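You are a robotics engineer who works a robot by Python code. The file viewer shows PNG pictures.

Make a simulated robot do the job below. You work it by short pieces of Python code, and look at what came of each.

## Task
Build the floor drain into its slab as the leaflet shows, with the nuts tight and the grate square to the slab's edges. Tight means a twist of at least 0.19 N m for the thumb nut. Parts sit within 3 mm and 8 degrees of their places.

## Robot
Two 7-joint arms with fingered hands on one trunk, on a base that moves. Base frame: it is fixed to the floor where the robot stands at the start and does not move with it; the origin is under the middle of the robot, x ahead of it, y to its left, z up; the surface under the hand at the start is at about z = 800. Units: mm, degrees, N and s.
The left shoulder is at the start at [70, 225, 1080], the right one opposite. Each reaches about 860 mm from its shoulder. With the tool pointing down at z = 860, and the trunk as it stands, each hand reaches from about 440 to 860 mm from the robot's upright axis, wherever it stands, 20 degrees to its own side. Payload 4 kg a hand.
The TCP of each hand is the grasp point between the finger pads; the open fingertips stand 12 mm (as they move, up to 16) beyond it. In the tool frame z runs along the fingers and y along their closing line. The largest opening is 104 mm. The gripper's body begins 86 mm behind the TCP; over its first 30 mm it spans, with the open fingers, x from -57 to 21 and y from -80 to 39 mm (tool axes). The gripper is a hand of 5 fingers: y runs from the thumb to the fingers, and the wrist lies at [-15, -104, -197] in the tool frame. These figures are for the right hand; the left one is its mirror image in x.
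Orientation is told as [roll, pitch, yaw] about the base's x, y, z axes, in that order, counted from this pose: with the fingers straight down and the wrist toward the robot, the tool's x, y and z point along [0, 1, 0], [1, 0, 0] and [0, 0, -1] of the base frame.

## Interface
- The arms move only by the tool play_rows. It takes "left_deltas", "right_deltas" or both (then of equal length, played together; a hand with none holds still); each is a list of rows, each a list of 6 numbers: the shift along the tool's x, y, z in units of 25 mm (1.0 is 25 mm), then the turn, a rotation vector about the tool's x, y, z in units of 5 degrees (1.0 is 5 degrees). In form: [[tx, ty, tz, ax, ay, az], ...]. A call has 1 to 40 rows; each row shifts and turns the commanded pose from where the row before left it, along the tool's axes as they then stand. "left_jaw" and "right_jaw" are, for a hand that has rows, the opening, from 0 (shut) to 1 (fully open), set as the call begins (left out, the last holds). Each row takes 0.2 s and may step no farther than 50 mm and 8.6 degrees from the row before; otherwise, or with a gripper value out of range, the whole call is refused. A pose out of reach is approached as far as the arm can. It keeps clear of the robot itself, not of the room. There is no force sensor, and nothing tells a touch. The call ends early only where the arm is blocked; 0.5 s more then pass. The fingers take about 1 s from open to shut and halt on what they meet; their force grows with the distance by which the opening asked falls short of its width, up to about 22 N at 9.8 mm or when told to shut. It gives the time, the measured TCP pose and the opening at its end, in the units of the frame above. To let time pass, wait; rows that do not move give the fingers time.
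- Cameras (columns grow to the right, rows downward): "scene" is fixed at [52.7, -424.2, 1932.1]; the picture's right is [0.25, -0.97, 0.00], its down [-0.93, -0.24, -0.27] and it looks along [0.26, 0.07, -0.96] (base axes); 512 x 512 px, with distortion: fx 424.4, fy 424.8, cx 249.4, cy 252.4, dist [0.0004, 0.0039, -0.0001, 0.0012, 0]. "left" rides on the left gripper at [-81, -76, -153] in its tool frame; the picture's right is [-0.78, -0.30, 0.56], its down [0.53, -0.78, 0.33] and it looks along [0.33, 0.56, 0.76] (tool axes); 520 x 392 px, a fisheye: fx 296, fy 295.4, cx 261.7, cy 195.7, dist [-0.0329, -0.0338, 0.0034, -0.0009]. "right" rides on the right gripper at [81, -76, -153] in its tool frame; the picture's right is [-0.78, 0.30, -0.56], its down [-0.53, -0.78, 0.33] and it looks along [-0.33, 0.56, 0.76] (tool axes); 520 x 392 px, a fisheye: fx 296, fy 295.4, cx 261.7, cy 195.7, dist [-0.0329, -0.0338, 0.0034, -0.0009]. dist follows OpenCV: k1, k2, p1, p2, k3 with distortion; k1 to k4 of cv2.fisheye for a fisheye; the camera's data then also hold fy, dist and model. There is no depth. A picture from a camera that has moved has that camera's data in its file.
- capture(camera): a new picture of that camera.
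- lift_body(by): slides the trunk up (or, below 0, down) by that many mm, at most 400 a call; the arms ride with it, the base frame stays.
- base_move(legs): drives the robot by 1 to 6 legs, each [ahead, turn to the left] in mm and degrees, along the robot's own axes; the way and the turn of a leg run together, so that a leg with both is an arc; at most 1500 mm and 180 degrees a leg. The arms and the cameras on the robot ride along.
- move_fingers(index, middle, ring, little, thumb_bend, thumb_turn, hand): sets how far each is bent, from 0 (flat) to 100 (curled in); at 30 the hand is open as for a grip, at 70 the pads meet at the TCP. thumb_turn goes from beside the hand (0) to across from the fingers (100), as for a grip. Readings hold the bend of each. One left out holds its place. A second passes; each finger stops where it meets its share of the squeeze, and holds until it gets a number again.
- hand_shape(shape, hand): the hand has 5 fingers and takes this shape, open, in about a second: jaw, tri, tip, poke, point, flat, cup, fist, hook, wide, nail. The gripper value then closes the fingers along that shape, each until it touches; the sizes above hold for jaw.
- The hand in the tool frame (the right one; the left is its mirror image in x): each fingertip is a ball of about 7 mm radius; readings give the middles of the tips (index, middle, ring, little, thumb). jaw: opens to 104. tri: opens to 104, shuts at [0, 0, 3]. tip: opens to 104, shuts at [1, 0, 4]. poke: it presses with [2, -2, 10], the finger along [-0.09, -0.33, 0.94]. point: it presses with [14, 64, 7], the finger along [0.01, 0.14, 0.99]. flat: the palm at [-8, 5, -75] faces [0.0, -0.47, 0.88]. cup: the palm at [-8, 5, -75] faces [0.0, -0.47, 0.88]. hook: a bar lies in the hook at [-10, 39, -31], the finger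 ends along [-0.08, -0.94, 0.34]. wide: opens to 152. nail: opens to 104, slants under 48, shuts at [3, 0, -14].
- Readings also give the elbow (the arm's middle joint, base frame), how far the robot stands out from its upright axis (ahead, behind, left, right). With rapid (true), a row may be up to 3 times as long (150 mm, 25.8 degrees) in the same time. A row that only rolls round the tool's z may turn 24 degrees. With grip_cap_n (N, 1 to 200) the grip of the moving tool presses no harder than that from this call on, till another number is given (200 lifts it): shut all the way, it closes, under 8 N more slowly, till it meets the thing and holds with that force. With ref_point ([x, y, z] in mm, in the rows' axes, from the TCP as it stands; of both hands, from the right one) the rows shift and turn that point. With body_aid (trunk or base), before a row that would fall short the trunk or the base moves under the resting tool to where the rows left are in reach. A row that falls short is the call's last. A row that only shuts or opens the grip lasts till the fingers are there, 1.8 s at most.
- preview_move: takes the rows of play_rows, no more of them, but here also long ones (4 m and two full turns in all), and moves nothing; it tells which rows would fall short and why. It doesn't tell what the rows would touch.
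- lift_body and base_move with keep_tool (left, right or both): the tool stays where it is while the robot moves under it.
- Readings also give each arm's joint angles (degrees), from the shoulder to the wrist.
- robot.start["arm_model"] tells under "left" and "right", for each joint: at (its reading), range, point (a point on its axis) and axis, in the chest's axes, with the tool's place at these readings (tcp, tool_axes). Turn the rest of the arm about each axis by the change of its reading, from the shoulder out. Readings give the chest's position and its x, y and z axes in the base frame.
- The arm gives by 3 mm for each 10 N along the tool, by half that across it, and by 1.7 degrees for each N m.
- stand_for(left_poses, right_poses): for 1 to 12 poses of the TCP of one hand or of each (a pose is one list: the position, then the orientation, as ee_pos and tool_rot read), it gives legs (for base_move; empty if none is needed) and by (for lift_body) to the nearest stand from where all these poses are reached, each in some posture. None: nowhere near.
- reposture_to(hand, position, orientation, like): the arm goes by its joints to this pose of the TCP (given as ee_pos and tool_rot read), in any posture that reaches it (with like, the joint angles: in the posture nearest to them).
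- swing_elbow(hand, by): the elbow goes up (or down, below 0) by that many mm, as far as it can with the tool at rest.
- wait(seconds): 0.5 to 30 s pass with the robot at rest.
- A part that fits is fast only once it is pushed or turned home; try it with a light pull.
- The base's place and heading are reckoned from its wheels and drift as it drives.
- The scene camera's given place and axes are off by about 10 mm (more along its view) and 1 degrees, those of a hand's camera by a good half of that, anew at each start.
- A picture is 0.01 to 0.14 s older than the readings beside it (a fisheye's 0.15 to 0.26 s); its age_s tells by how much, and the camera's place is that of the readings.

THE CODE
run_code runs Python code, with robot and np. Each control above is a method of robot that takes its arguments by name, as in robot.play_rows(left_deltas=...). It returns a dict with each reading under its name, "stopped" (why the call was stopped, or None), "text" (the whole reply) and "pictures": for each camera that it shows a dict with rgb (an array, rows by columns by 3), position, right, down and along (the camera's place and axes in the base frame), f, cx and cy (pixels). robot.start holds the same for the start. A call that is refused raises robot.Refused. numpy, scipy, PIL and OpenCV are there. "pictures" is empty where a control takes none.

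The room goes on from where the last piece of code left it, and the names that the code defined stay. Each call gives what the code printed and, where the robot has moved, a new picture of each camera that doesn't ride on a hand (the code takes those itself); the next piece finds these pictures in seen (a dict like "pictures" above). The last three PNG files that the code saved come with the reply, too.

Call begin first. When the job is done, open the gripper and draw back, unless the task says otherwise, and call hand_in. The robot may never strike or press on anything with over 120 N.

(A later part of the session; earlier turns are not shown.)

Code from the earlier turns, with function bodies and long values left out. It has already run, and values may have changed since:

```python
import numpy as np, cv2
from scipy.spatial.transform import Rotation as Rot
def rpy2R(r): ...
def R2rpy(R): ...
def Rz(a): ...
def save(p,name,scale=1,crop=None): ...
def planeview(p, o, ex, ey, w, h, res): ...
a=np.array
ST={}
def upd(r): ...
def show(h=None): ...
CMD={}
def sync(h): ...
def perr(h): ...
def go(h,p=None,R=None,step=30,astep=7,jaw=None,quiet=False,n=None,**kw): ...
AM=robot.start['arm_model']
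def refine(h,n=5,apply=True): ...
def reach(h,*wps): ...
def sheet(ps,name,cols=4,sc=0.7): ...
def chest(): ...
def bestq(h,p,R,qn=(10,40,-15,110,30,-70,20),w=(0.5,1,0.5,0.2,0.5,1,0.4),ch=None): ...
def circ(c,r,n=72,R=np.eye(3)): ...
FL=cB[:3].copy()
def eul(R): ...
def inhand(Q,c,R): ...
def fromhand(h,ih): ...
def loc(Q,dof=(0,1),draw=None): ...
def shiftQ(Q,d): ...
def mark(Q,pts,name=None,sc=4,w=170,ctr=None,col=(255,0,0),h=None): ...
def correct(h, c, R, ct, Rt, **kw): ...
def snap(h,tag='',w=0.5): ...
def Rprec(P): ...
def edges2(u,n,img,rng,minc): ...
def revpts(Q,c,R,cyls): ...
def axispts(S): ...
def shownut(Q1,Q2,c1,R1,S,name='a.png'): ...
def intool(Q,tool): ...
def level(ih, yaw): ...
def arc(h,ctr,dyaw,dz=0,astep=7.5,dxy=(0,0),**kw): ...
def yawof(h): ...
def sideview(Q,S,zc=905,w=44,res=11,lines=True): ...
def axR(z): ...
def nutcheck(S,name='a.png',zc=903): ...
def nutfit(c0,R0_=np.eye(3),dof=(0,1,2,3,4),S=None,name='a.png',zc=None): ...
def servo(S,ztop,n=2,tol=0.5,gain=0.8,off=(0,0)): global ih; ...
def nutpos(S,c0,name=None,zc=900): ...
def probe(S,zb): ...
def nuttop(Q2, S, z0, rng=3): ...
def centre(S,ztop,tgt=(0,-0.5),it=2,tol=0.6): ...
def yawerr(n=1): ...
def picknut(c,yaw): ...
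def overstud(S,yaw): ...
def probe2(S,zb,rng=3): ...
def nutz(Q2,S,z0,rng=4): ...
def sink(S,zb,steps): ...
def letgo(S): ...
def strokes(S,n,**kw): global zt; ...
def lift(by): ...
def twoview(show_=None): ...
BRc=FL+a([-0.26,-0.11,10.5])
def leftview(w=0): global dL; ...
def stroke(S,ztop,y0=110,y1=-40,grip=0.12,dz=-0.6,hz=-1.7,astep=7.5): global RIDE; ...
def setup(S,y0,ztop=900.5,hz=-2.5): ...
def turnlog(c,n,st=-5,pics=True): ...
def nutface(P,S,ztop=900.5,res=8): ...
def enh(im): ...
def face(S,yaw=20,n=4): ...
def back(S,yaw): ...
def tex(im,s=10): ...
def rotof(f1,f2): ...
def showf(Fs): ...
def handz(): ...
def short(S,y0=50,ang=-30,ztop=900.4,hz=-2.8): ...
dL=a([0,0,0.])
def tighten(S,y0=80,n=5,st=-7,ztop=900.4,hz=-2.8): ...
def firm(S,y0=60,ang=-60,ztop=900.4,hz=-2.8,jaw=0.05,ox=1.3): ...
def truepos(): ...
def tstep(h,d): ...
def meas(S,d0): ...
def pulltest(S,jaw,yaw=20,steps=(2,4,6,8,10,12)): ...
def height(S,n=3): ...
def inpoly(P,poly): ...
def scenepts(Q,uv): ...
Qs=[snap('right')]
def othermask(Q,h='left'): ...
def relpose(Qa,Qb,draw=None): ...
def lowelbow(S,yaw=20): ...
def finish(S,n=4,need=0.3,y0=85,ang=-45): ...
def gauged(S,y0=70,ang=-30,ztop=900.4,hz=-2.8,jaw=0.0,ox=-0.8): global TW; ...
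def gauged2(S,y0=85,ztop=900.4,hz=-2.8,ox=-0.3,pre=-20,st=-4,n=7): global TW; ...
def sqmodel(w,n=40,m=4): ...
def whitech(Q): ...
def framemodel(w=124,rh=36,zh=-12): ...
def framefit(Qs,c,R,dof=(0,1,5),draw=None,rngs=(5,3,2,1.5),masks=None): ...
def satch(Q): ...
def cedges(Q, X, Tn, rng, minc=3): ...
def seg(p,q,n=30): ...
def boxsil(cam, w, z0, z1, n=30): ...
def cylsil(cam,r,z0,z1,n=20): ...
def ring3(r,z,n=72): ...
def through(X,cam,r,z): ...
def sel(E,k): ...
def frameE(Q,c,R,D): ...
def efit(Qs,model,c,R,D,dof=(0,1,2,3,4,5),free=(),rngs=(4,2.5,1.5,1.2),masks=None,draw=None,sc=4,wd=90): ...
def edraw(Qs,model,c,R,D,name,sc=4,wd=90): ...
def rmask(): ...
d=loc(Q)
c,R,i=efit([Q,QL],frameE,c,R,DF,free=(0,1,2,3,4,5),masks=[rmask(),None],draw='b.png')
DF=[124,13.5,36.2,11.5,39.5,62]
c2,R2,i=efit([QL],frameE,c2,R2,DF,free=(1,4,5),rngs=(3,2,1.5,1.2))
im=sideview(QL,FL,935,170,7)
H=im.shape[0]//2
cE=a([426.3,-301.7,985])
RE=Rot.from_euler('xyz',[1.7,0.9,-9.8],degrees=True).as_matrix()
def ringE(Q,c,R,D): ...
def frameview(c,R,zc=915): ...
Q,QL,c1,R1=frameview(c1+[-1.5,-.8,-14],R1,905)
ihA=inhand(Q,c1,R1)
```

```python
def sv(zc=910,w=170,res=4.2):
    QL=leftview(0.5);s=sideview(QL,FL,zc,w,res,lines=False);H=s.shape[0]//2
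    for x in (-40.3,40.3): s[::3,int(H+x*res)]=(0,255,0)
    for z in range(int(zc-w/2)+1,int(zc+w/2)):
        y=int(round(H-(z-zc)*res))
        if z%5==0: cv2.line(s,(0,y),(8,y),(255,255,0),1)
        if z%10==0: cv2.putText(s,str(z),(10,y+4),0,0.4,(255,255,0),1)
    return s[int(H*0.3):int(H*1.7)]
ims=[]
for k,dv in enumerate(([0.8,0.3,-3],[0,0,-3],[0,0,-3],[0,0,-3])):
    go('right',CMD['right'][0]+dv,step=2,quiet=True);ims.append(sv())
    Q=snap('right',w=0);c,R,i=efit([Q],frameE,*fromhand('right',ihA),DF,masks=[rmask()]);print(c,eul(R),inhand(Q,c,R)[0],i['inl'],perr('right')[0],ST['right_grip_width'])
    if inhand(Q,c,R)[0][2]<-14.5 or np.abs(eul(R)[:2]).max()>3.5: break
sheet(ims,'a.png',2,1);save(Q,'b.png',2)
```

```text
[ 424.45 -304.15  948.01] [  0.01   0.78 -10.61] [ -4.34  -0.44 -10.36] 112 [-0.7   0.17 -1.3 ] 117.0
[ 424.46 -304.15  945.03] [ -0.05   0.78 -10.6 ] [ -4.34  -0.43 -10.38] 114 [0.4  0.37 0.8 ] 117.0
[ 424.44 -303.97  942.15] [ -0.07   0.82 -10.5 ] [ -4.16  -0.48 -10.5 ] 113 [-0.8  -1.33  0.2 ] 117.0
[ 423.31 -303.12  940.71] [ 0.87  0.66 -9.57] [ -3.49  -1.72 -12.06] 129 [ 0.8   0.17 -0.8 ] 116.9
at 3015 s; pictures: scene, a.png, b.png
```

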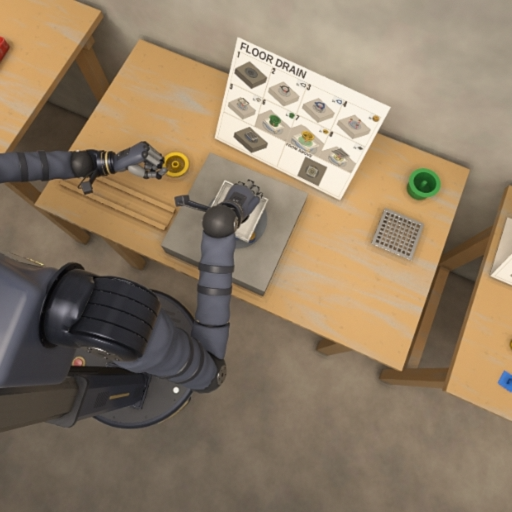

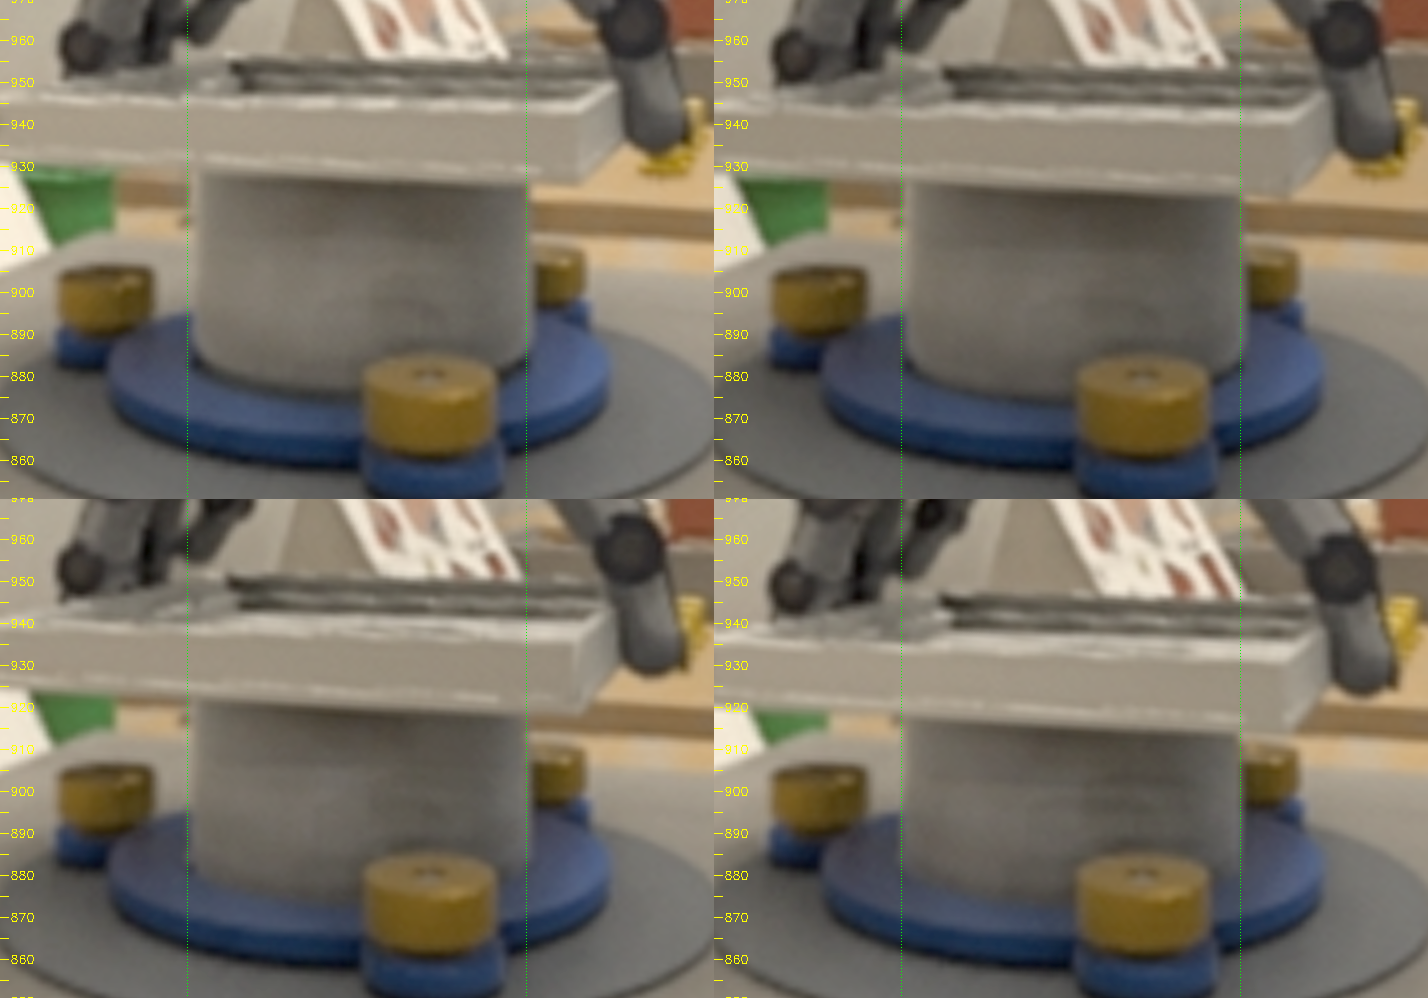

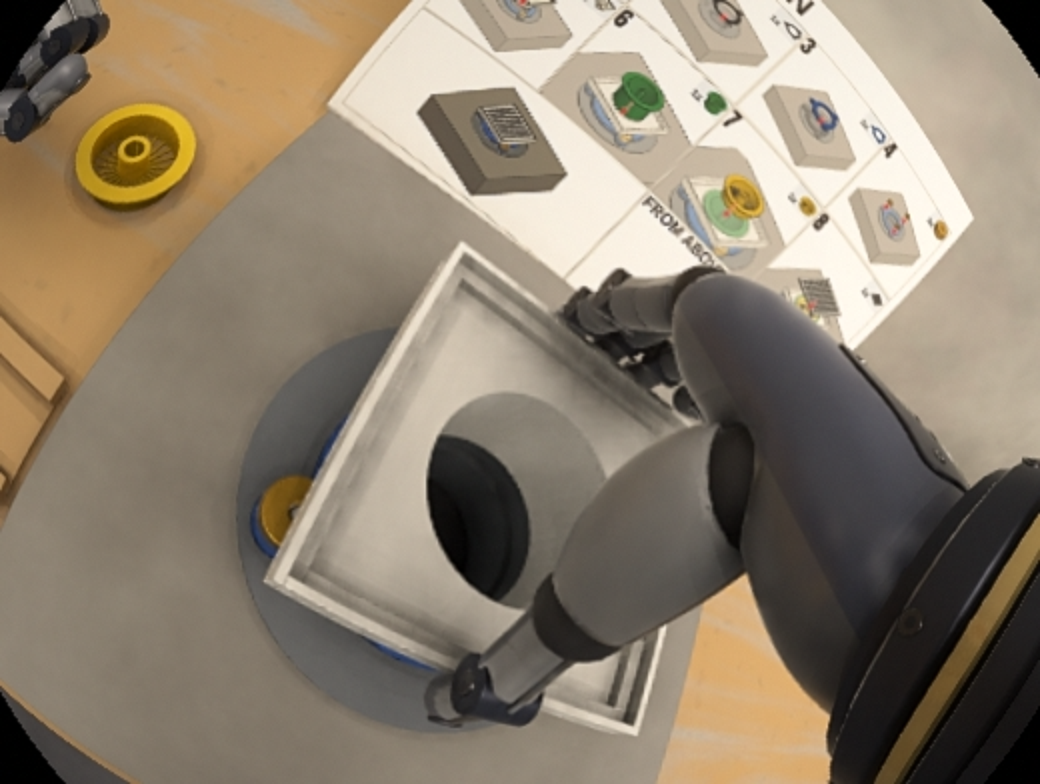

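```python
ihA=inhand(Q,c,R)
ims=[]
for k in range(6):
    go('right',CMD['right'][0]+[0,0,-3],step=1.5,quiet=True);ims.append(sv())
    Q=snap('right',w=0);c,R,i=efit([Q],frameE,*fromhand('right',ihA),DF,masks=[rmask()]);print(c,eul(R),inhand(Q,c,R)[0],i['inl'],perr('right')[0],ST['right_grip_width'])
    if inhand(Q,c,R)[0][2]<-14.5 or np.abs(eul(R)[:2]).max()>3.5: break
sheet(ims,'a.png',2,1);save(Q,'b.png',2)
```

```text
[ 423.26 -303.09  937.64] [ 1.21  0.68 -9.58] [ -3.47  -1.77 -11.99] 127 [-0.1   0.07 -0.4 ] 116.9
[ 423.27 -303.09  934.61] [ 1.21  0.7  -9.59] [ -3.47  -1.76 -11.96] 128 [ 1.4   0.37 -0.3 ] 116.9
[ 423.27 -303.    931.58] [ 1.47  0.69 -9.51] [ -3.38  -1.78 -11.93] 131 [ 1.8  -1.03 -0.4 ] 116.9
[ 423.58 -302.97  926.45] [ 0.34  0.4  -9.93] [-3.32 -1.5  -9.8 ] 128 [ 0.7  -0.43  0.4 ] 112.9
[ 423.65 -302.88  923.34] [  0.23   0.3  -10.1 ] [-3.23 -1.44 -9.68] 130 [ 1.6  -1.03 -0.5 ] 112.9
[ 423.75 -302.94  920.03] [-1.53  0.54 -9.56] [-3.26 -1.34 -9.37] 126 [0.1  1.97 0.6 ] 111.0
at 3022 s; pictures: scene, a.png, b.png
```

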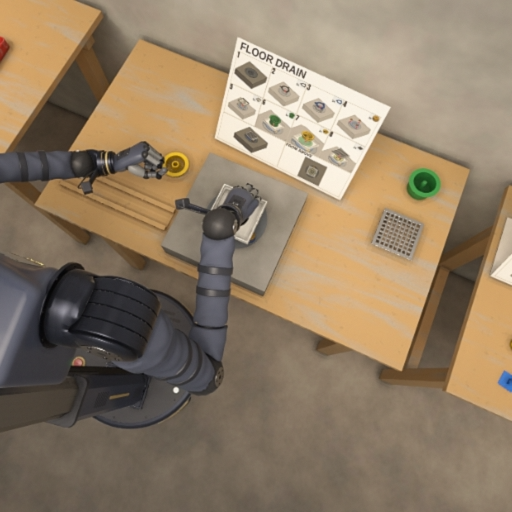

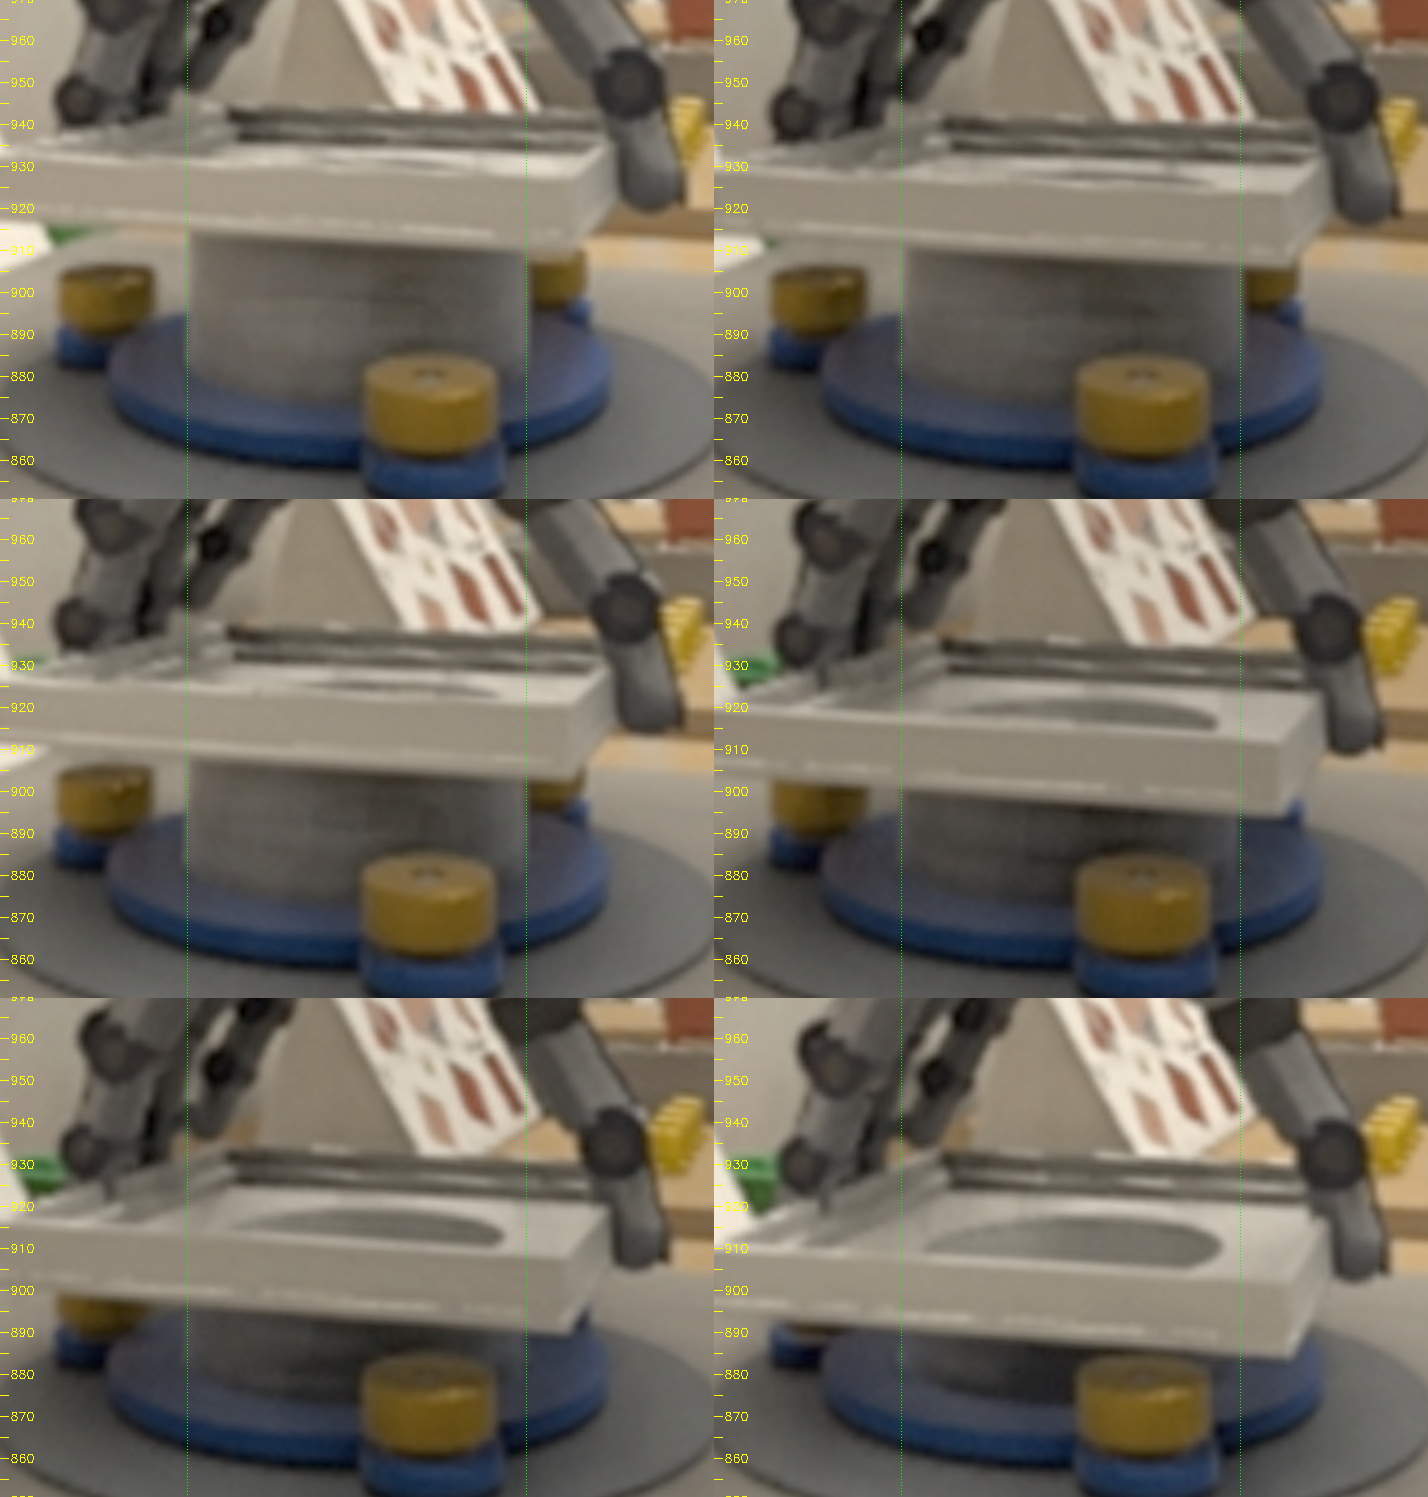

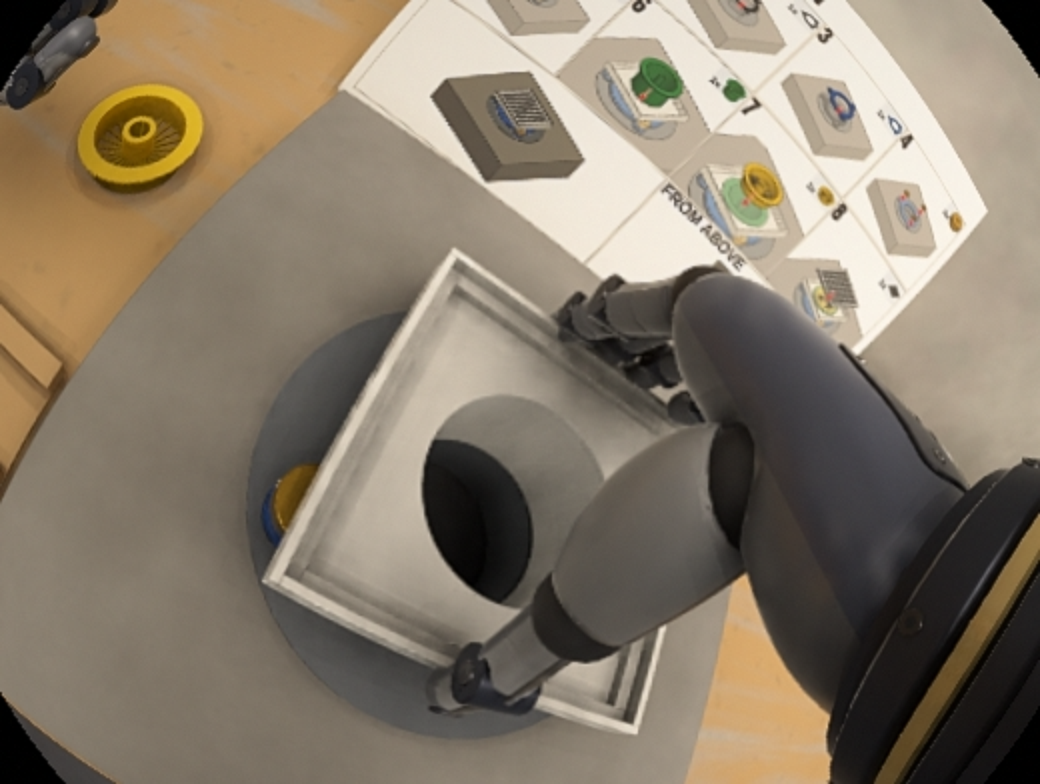

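```python
ihA=inhand(Q,c,R)
ims=[]
for k in range(3):
    go('right',CMD['right'][0]+[0,0,-2],step=1,quiet=True);ims.append(sv())
    Q=snap('right',w=0);c,R,i=efit([Q],frameE,*fromhand('right',ihA),DF,masks=[rmask()]);print(c,eul(R),inhand(Q,c,R)[0],i['inl'],perr('right')[0],ST['right_grip_width'])
    if inhand(Q,c,R)[0][2]<ihA[0][2]-1.2: break
go('right',jaw=0.8,n=4,quiet=True);go('right',jaw=0.92,n=3,quiet=True);ims.append(sv())
go('right',CMD['right'][0]+[0,0,40],step=8,quiet=True);refine('right',4);ims.append(sv())
Q=snap('right');d=loc(Q);print(d);c,R,i=efit([Q],frameE,[FL[0],FL[1],c[2]],Rz(-9.6),DF,masks=[rmask()],rngs=(6,4,2.5,1.5,1.2),draw='b.png');print(c,eul(R),i)
sheet(ims,'a.png',2,1)
```

```text
[ 423.77 -302.97  918.21] [-0.48  0.44 -9.56] [-3.29 -1.31 -9.55] 125 [-0.1   0.87  0.6 ] 110.8
[ 423.71 -303.15  916.49] [-0.23  0.49 -9.89] [-3.47 -1.34 -9.84] 130 [0.2  0.97 2.2 ] 110.8
[ 423.6  -303.24  914.59] [ -0.09   0.5  -10.04] [-3.59 -1.44 -9.94] 130 [0.9  1.07 4.1 ] 110.8
(array([-0.  , -0.04,  0.  ]), {'n': 56, 'inl': 55, 'mad': 0.16})
[ 424.77 -302.89  919.04] [  0.31   0.29 -10.39] {'D': array([124. ,  13.5,  36.2,  11.5,  39.5,  62. ]), 'n': [177], 'inl': 172, 'mad': 0.15}
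at 3034 s; pictures: scene, b.png, a.png
```

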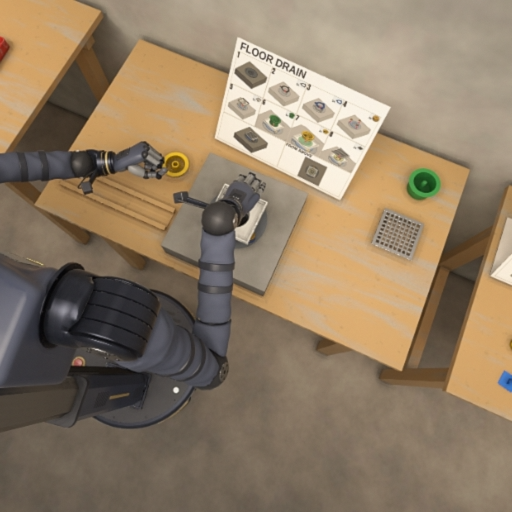

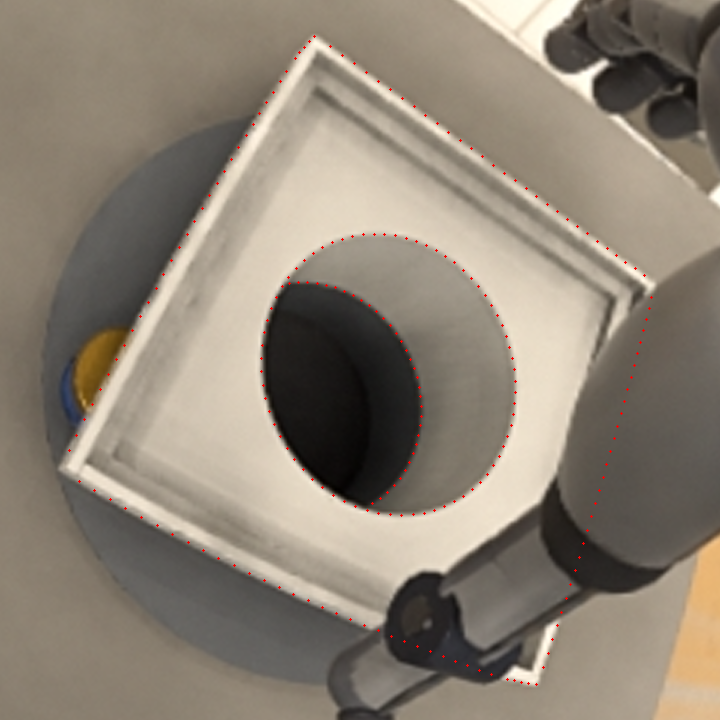

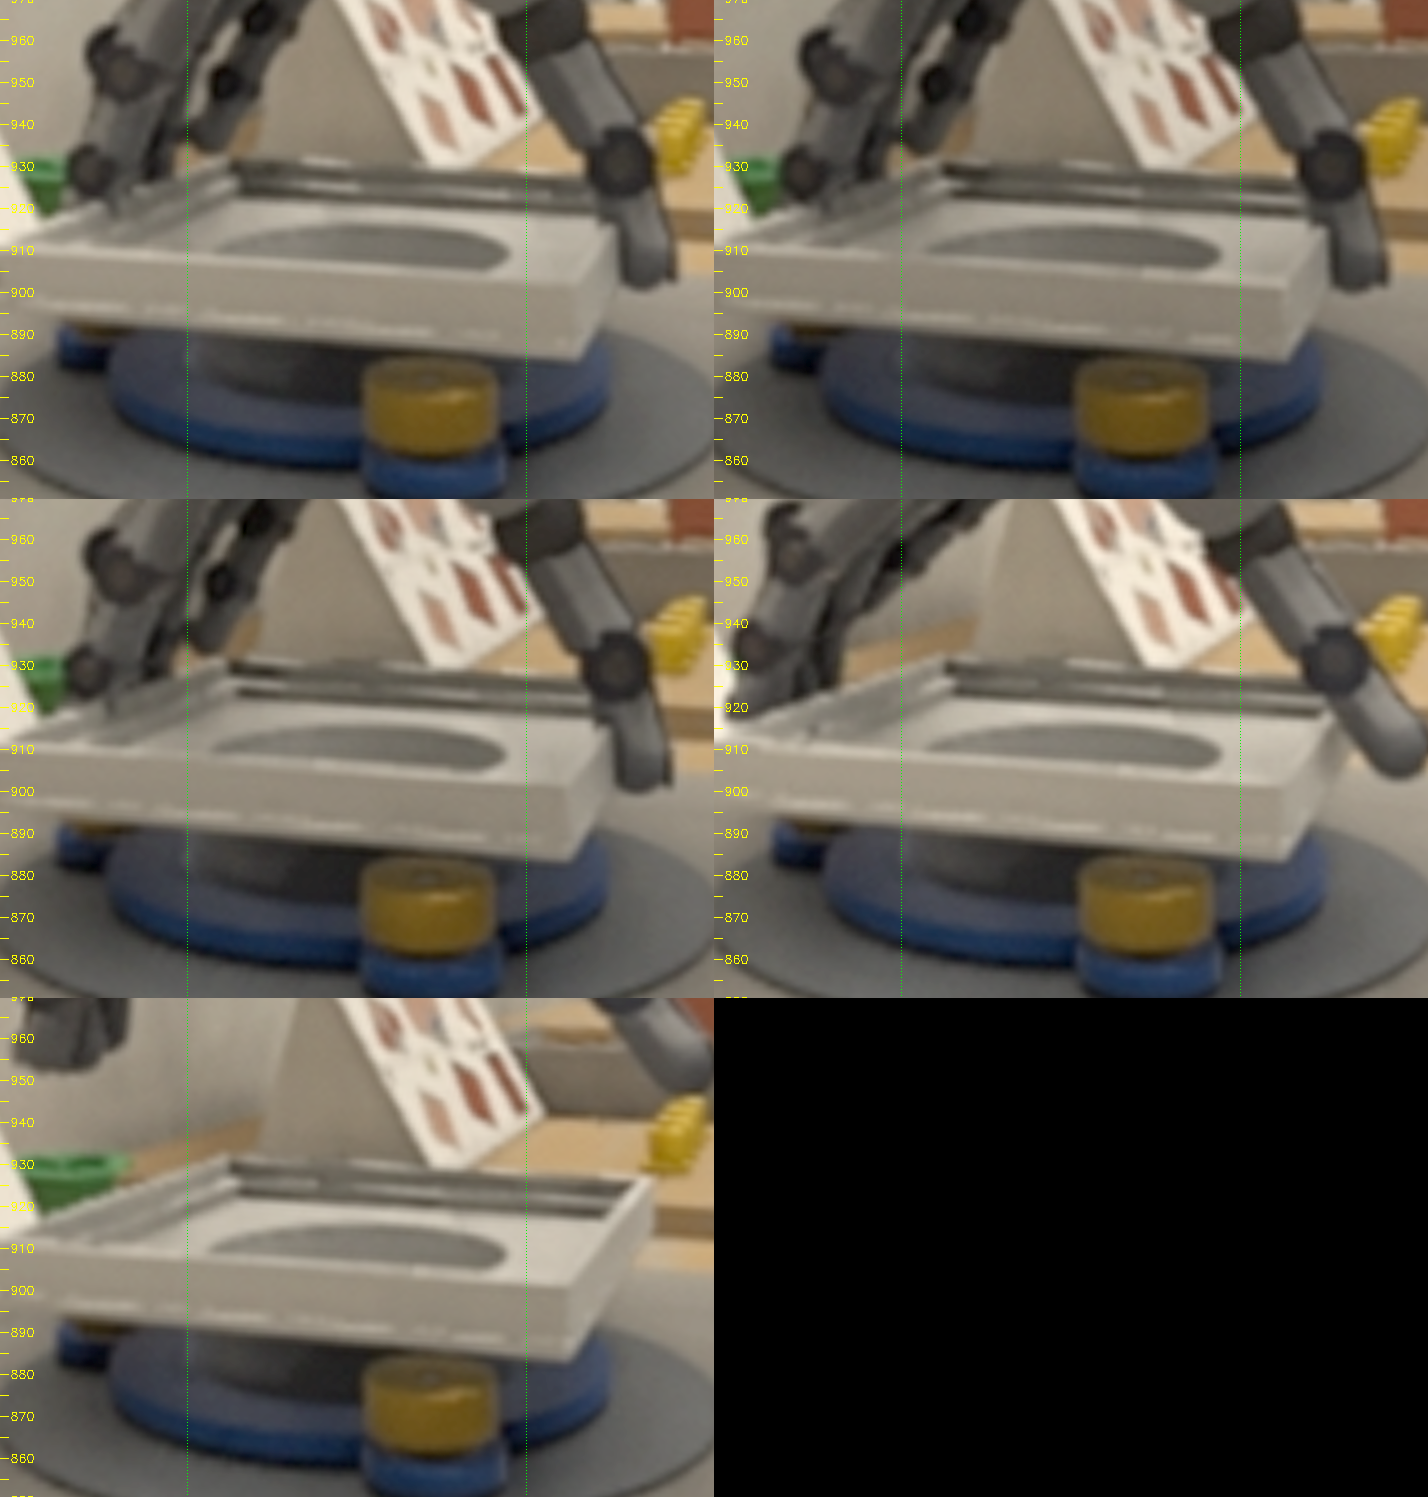

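```python
cFr,RFr=c.copy(),R.copy()
Q0=Qs[0];Q0=shiftQ(Q0,loc(Q0)[0])
Qg=dict(Q0);Qg['rgb']=np.clip(255*(Q0['rgb']/255.)**0.45,0,255).astype(np.uint8)
pts=np.vstack([circ([FL[0],FL[1],857.5],40.3,50)[0],circ([FL[0],FL[1],857.5],36.2,50)[0]])
im1=mark(Qg,pts,None,7,100);im2=mark(Qg,[pts.mean(0)],None,7,100)
save(np.hstack([im1,im2]),'a.png')
go('right',[400,-330,1040],[0,0,-9.6],quiet=True);refine('right',4)
Q=snap('right');Q=shiftQ(Q,loc(Q)[0])
def slabview(Q,z,w=340,res=2):
    Rs=Rz(-9.6);im=planeview(Q,[FL[0],FL[1],z],-Rs[:,1],-Rs[:,0],w,w,res).copy();H=im.shape[0]//2
    for v in (-150,150,-62,62):
        im[::4,int(H+v*res)]=(255,0,0);im[int(H+v*res),::4]=(255,0,0)
    return im
save(np.hstack([slabview(Q,874.5),slabview(Q,919.5)]),'b.png')
```

```text
at 3039 s; pictures: scene, a.png, b.png
```

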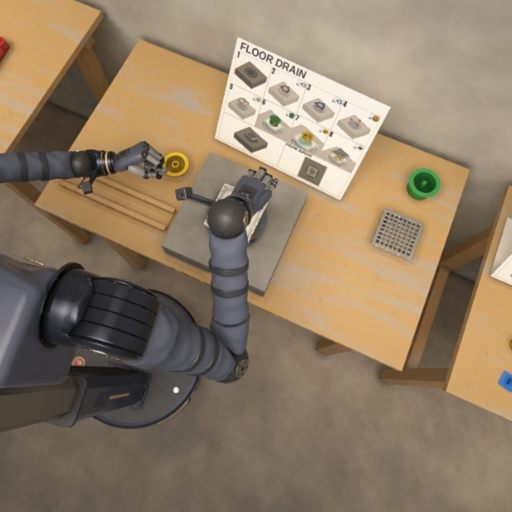

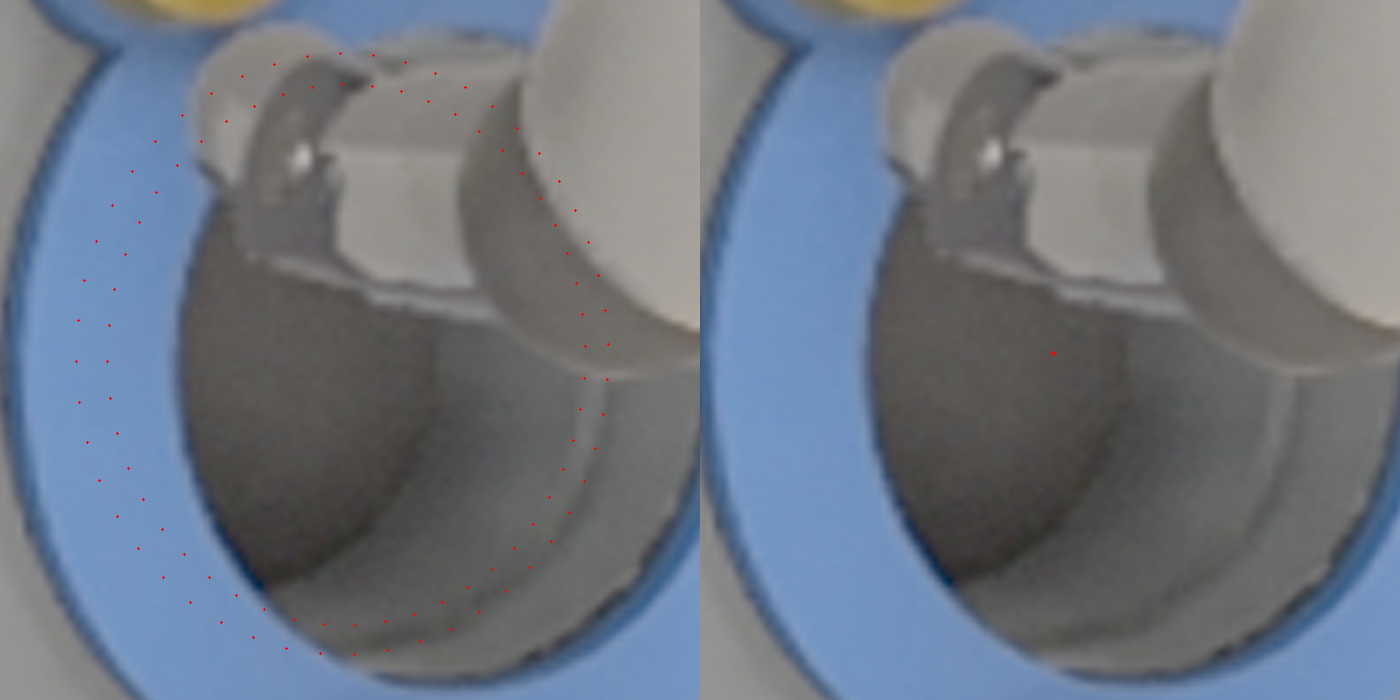

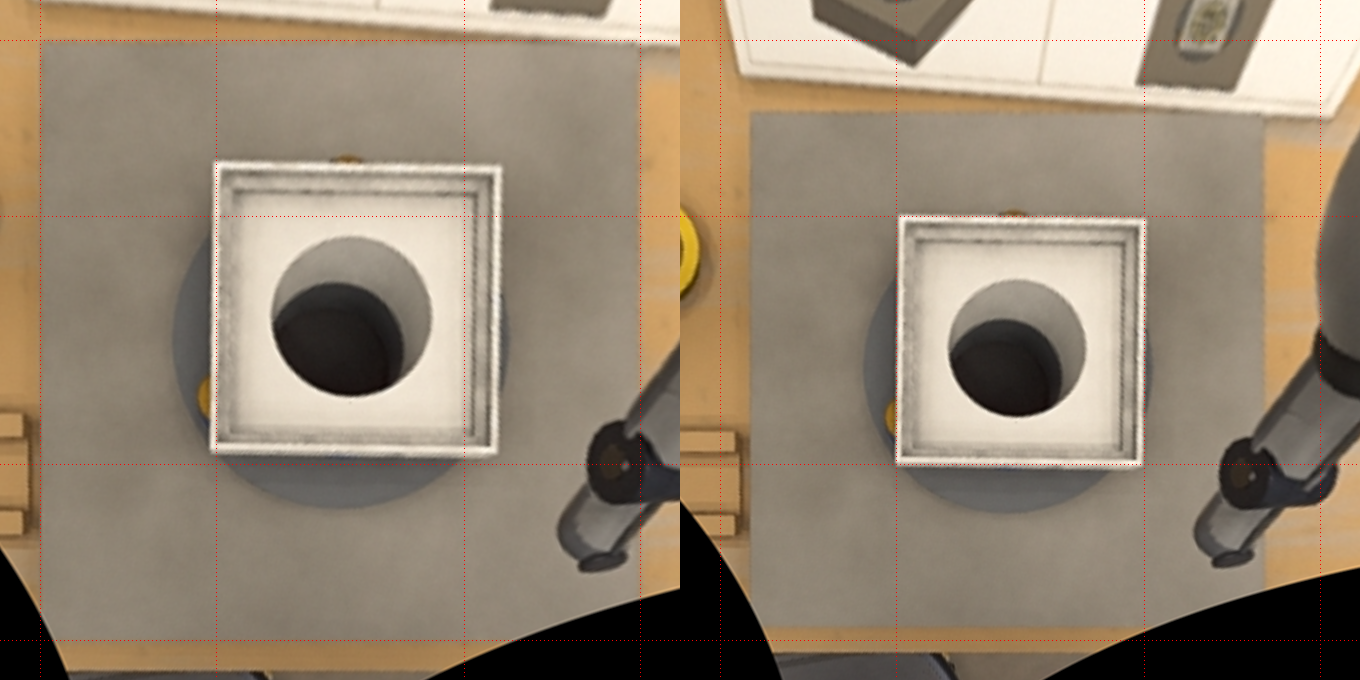

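```python
print({k:v for k,v in ST.items() if not k.startswith(('left','right'))})
c0,C0=chest()
def chestat(x,y,hd,dz): return Rz(hd)@c0*[1,1,1]+a([x,y,dz]),Rz(hd)@C0
for st in ((40,-250,-10,-100),(40,-300,-10,-100),(50,-300,-10,-150),(50,-300,-10,-50),(50,-300,0,-100)):
    ch=chestat(*st);print(st)
    for h,p,rp in (('right',[690,-795,845],[0,0,-20]),('right',[690,-795,950],[0,0,-20]),('right',[510,-742,825],[0,0,-10]),('right',[424,-302,920],[0,0,-10]),('right',[424,-302,920],[0,0,30]),('right',[561,-79,815],[0,0,40]),('left',[561,-79,815],[0,0,-10]),('left',[424,-302,920],[0,0,-30]),('left',CMD['left'][0],R2rpy(CMD['left'][1]))):
        qn=(10,40,-15,110,30,-70,20) if h=='right' else ST['left_joint angles']
        q,e=bestq(h,p,rpy2R(rp),qn=qn,ch=ch);print('  ',h,np.round(p),np.round(rp),q.round(),round(e,1))
print(AM['right']['range'],AM['left']['range'])
```

```text
{'stopped': None, 'time_s': 3039.2, 'trunk travel left (down, up)': [-823.0, 117.0], 'robot x, y, heading': [4.1, -1.4, -0.2], 'stands out': [550.0, 270.0, 404.0, 452.0], 'chest position': [-0.2, -0.2, 1329.1], 'chest axes': [[1.0, 0.0, -0.0002], [0.0, 1.0, 0.0001], [0.0002, -0.0001, 1.0]], 'arm_model': {'left': {'at': [119.94, 1.17, -82.81, 67.01, -99.25, 93.72, -114.9], 'range': [[-66.0, 170.0], [-23.0, 147.0], [-147.0, 147.0], [2.0, 144.0], [-164.0, 164.0], [-115.0, 115.0], [-172.0, 172.0]], 'point': [[69.8, 155.2, 0.0], [69.8, 225.2, 0.0], [155.6, 227.3, 49.4], [354.8, 212.2, 167.1], [400.6, 130.5, 205.6], [463.2, -60.2, 269.7], [496.3, -60.2, 225.8]], 'axis': [[0.0, -1.0, 0.0002], [-0.4993, 0.0002, 0.8665], [-0.8663, -0.0206, -0.4991], [0.4975, -0.1254, -0.8583], [-0.297, 0.9051, -0.3044], [0.7245, 0.4212, 0.5456], [-0.6015, -0.0004, 0.7989]], 'slides': [False, False, False, False, False, False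, False], 'tcp': [567.5, -75.2, 72.4], 'tool_axes': [[-0.0004, 1.0, 0.0002], [1.0, 0.0004, -0.0004], [-0.0004, 0.0002, -1.0]]}, 'right': {'at': [-11.64, 67.96, 67.54, 120.39, 85.54, -111.49, 10.52], 'range': [[-66.0, 170.0], [-23.0, 147.0], [-147.0, 147.0], [2.0, 144.0], [-164.0, 164.0], [-115.0, 115.0], [-172.0, 172.0]], 'point': [[69.8, -154.8, 0.1], [69.8, -224.8, 0.1], [62.4, -316.5, -36.2], [55.8, -537.6, -105.8], [110.6, -540.2, -20.8], [218.2, -504.4, 156.9], [251.3, -504.4, 113.0]], 'axis': [[0.0, -1.0, 0.0002], [-0.9795, 0.0, 0.2017], [-0.0757, -0.927, -0.3673], [-0.8337, -0.1432, 0.5333], [0.5101, 0.1701, 0.8431], [0.146, -0.9831, 0.11], [0.6019, 0.0001, -0.7986]], 'slides': [False, False, False, False, False, False, False], 'tcp': [322.6, -489.4, -40.3], 'tool_axes': [[-0.0002, 1.0, -0.0001], [1.0, 0.0002, 0.0001], [0.0001, -0.0001, -1.0]]}}}
(40, -250, -10, -100)
   right [ 690 -795  845] [  0   0 -20] [ 55.  25. -20.  36.  31. -51.   1.] 0.0
   right [ 690 -795  950] [  0   0 -20] [ 58.  30. -21.  49.  31. -66.   5.] 0.0
   right [ 510 -742  825] [  0   0 -10] [ 11.  40.  -5.  93.  37. -63.   7.] 0.0
   right [ 424 -302  920] [  0   0 -10] [  62.   16.  -90.  125.   26. -107.   98.] 0.0
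   right [ 424 -302  920] [ 0  0 30] [ 35.  22. -60. 128.  25. -89.  34.] 0.0
   right [561 -79 815] [ 0  0 40] [ 52. -15. -80.  60.  32. -54.  28.] 0.0
   left [561 -79 815] [  0   0 -10] [  93.   52. -139.  114.   17.  -46.  106.] 0.0
   left [ 424 -302  920] [  0   0 -30] [ 116.    5. -139.  132.   34.  -56.  132.] 0.0
   left [485. -99. 915.] [-40. -45. -40.] [ 21.  75. -65. 101.  19.  46.  61.] 0.0
(40, -300, -10, -100)
   right [ 690 -795  845] [  0   0 -20] [ 50.  26. -28.  48.  30. -55.  13.] 0.0
   right [ 690 -795  950] [  0   0 -20] [ 54.  28. -22.  59.  28. -71.  13.] 0.0
   right [ 510 -742  825] [  0   0 -10] [ 10.  40. -11. 100.  32. -64.  16.] 0.0
   right [ 424 -302  920] [  0   0 -10] [  67.    7.  -94.  119.   31. -107.  105.] 0.0
   right [ 424 -302  920] [ 0  0 30] [ 38.  14. -65. 124.  21. -91.  39.] 0.0
   right [561 -79 815] [ 0  0 40] [ 57. -15. -90.  61.  34. -45.  39.] 31.7
   left [561 -79 815] [  0   0 -10] [  75.   68. -115.  114.   21.  -44.   84.] 0.0
   left [ 424 -302  920] [  0   0 -30] [ 111.   20. -139.  138.   28.  -61.  122.] 0.0
   left [485. -99. 915.] [-40. -45. -40.] [ 23.  79. -68.  95.  20.  55.  62.] 0.0
(50, -300, -10, -150)
   right [ 690 -795  845] [  0   0 -20] [ 49.  29. -24.  59.  28. -65.  14.] 0.0
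   right [ 690 -795  950] [  0   0 -20] [ 57.  32. -25.  65.  32. -77.  15.] 0.0
   right [ 510 -742  825] [  0   0 -10] [ 11.  43.  -8. 107.  35. -71.  18.] 0.0
   right [ 424 -302  920] [  0   0 -10] [  80.    5.  -95.  123.   45. -107.  113.] 0.0
   right [ 424 -302  920] [ 0  0 30] [ 49.  14. -68. 128.  30. -97.  48.] 0.0
   right [561 -79 815] [ 0  0 40] [ 63. -15. -90.  67.  39. -52.  42.] 23.9
   left [561 -79 815] [  0   0 -10] [ 102.   67. -139.  121.   25.  -44.   89.] 0.0
   left [ 424 -302  920] [  0   0 -30] [ 124.   17. -137.  139.   43.  -52.  120.] 14.9
   left [485. -99. 915.] [-40. -45. -40.] [ 40.  87. -84. 104.  24.  53.  62.] 0.0
(50, -300, -10, -50)
   right [ 690 -795  845] [  0   0 -20] [ 47.  25. -27.  44.  29. -49.  12.] 0.0
   right [ 690 -795  950] [  0   0 -20] [ 49.  29. -23.  59.  28. -65.  14.] 0.0
   right [ 510 -742  825] [  0   0 -10] [  6.  37. -11.  95.  29. -58.  14.] 0.0
   right [ 424 -302  920] [  0   0 -10] [  17.    0.  -63.  116.  -18. -106.   56.] 0.0
   right [ 424 -302  920] [ 0  0 30] [ 27.  15. -64. 121.  13. -86.  33.] 0.0
   right [561 -79 815] [ 0  0 40] [ 50. -15. -90.  57.  28. -41.  39.] 36.1
   left [561 -79 815] [  0   0 -10] [  55.   65. -100.  109.   14.  -43.   84.] 0.0
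   left [ 424 -302  920] [  0   0 -30] [  99.   21. -139.  134.   20.  -66.  122.] 0.0
   left [485. -99. 915.] [-40. -45. -40.] [ 25.  74. -77.  88.  22.  59.  56.] 0.0
(50, -300, 0, -100)
   right [ 690 -795  845] [  0   0 -20] [ 33.  37. -11.  65.  28. -61.  15.] 0.0
   right [ 690 -795  950] [  0   0 -20] [ 40.  42. -11.  74.  32. -75.  16.] 0.0
   right [ 510 -742  825] [  0   0 -10] [-10.  40.  11. 107.  33. -64.  14.] 0.0
   right [ 424 -302  920] [  0   0 -10] [  76.   14. -102.  127.   39. -107.  122.] 0.0
   right [ 424 -302  920] [ 0  0 30] [ 31.  22. -60. 133.  17. -96.  43.] 0.0
   right [561 -79 815] [ 0  0 40] [ 42. -14. -63.  63.  16. -61.  26.] 0.0
   left [561 -79 815] [  0   0 -10] [  93.   46. -137.  109.   20.  -39.   99.] 0.0
   left [ 424 -302  920] [  0   0 -30] [ 115.    6. -138.  132.   30.  -53.  125.] 0.0
   left [485. -99. 915.] [-40. -45. -40.] [ 34.  68. -72.  92.   6.  51.  74.] 0.0
[[-66.0, 170.0], [-23.0, 147.0], [-147.0, 147.0], [2.0, 144.0], [-164.0, 164.0], [-115.0, 115.0], [-172.0, 172.0]] [[-66.0, 170.0], [-23.0, 147.0], [-147.0, 147.0], [2.0, 144.0], [-164.0, 164.0], [-115.0, 115.0], [-172.0, 172.0]]
at 3039 s; pictures: none, as the robot has not moved
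```

```python
LOWP=(CMD['left'][0].copy(),CMD['left'][1].copy());LOWQ=list(ST['left_joint angles'])
print(reach('left',([470,-40,1000],CMD['left'][1]),([450,130,1140],[-10,-20,-20])))
go('left',[470,-40,1000],quiet=True);go('left',[450,130,1140],[-10,-20,-20],quiet=True)
go('right',[430,-330,1140],[0,-15,0],jaw=0.6,quiet=True)
show();print(ST['stands out'])
save(snap('right'),'a.png',2);save(snap('left'),'b.png',2)
```

```text
True
left [450.2, 132.7, 1141.2] [-9.8, -20.0, -20.3] w 96.1 J [51.8, 65.8, -59.3, 141.9, 35.1, -56.7, 62.4] elb [196.9, 519.9, 1242.5] t 3044.0
right [430.0, -332.0, 1140.5] [-0.2, -15.0, 0.2] w 100.2 J [2.7, 31.9, 22.4, 143.1, 37.6, -95.6, 13.1] elb [100.4, -404.4, 1053.7] t 3044.0
[495.0, 270.0, 587.0, 480.0]
at 3045 s; pictures: scene, a.png, b.png
```

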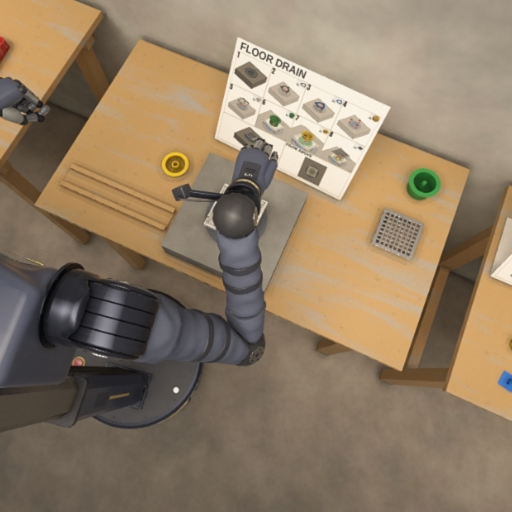

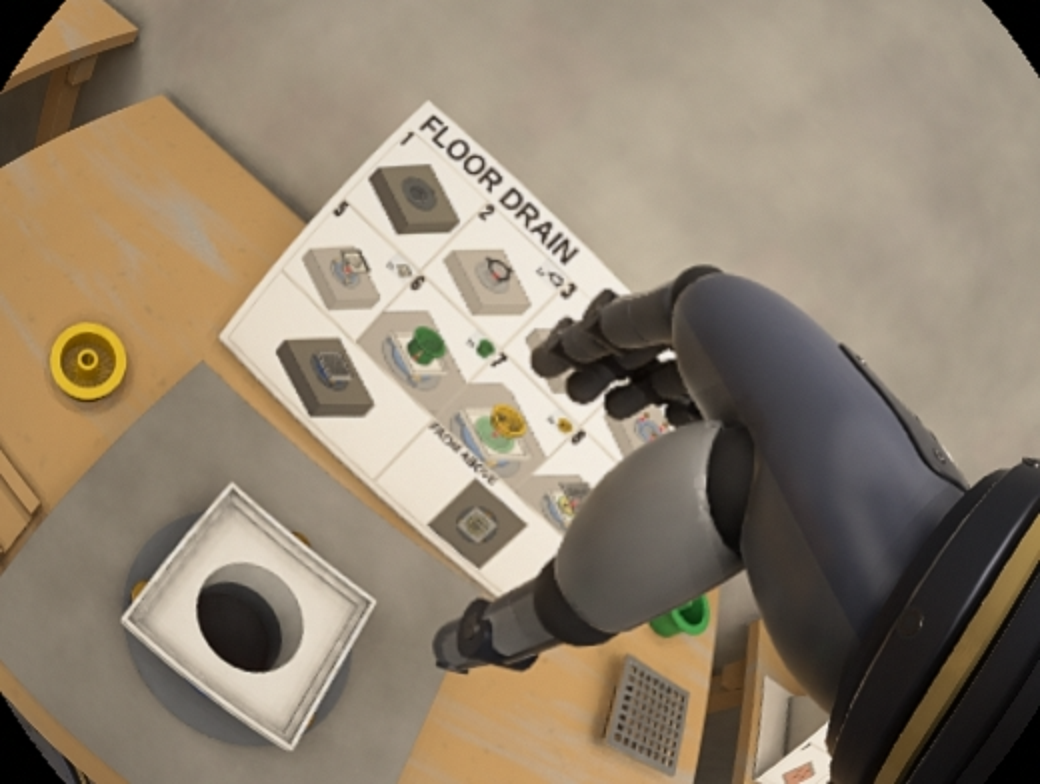

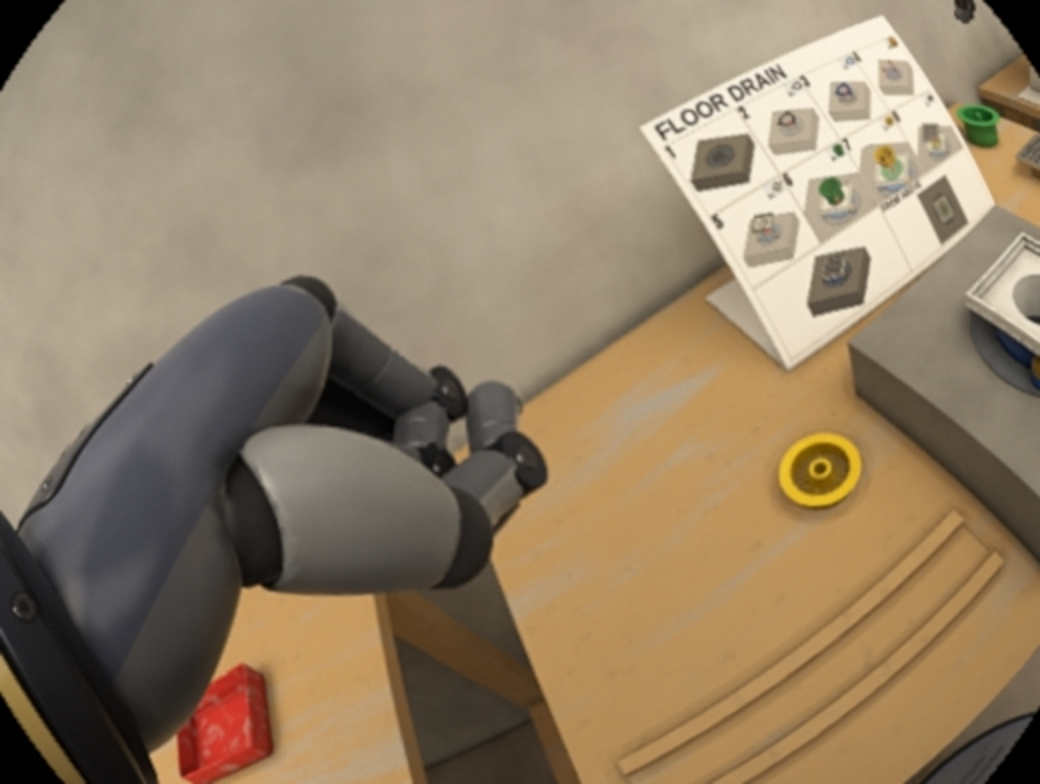

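```python
r=upd(robot.base_move(legs=[[0,-83],[252,0]]));print(r['text'][:300],ST['robot x, y, heading'])
if not r.get('stopped'):
    hd=ST['robot x, y, heading'][2]
    r=upd(robot.base_move(legs=[[0,float(-5-hd)]]));print(r['text'][:300])
print(ST['robot x, y, heading'],ST['chest position'],ST['chest axes']);sync('left');sync('right');show()
```

```text
time_s: 3051.1
left_ee_pos: [234.7, -674.6, 1142.0]
left_tool_rot: [-9.9, -20.0, -101.4]
left_grip_width: 96.1
left_shape: fist
left_bend: [100.0, 100.0, 100.0, 100.0, 85.0, 85.0]
left_fingertips: [[-5.9, -5.2, -57.9], [9.9, -6.7, -56.6], [25.6, -9.0, -62.8], [36.8, -10.0, -67.2], [-19.4, 17.9, -19. [36.1, -250.2, -80.9]
time_s: 3055.0
left_ee_pos: [494.8, -154.2, 1140.0]
left_tool_rot: [-10.0, -19.9, -24.6]
left_grip_width: 96.1
left_shape: fist
left_bend: [100.0, 100.0, 100.0, 100.0, 85.0, 85.0]
left_fingertips: [[-5.9, -5.2, -57.9], [9.9, -6.7, -56.6], [25.6, -9.0, -62.8], [36.8, -10.0, -67.2], [-19.4, 17.9, -19.
[39.3, -253.1, -4.3] [35.6, -251.2, 1328.6] [[0.9971, -0.0762, 0.0002], [0.0762, 0.9971, 0.0001], [-0.0002, 0.0, 1.0]]
left [494.8, -154.2, 1140.0] [-10.0, -19.9, -24.6] w 96.1 J [51.7, 65.8, -59.2, 141.9, 35.1, -56.7, 62.4] elb [269.1, 246.8, 1245.1] t 3055.0
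right [438.7, -614.9, 1140.8] [-0.1, -14.9, -4.2] w 91.9 J [2.8, 32.0, 22.2, 143.1, 37.5, -95.8, 13.2] elb [104.3, -663.5, 1054.6] t 3055.0
at 3055 s; pictures: scene
```

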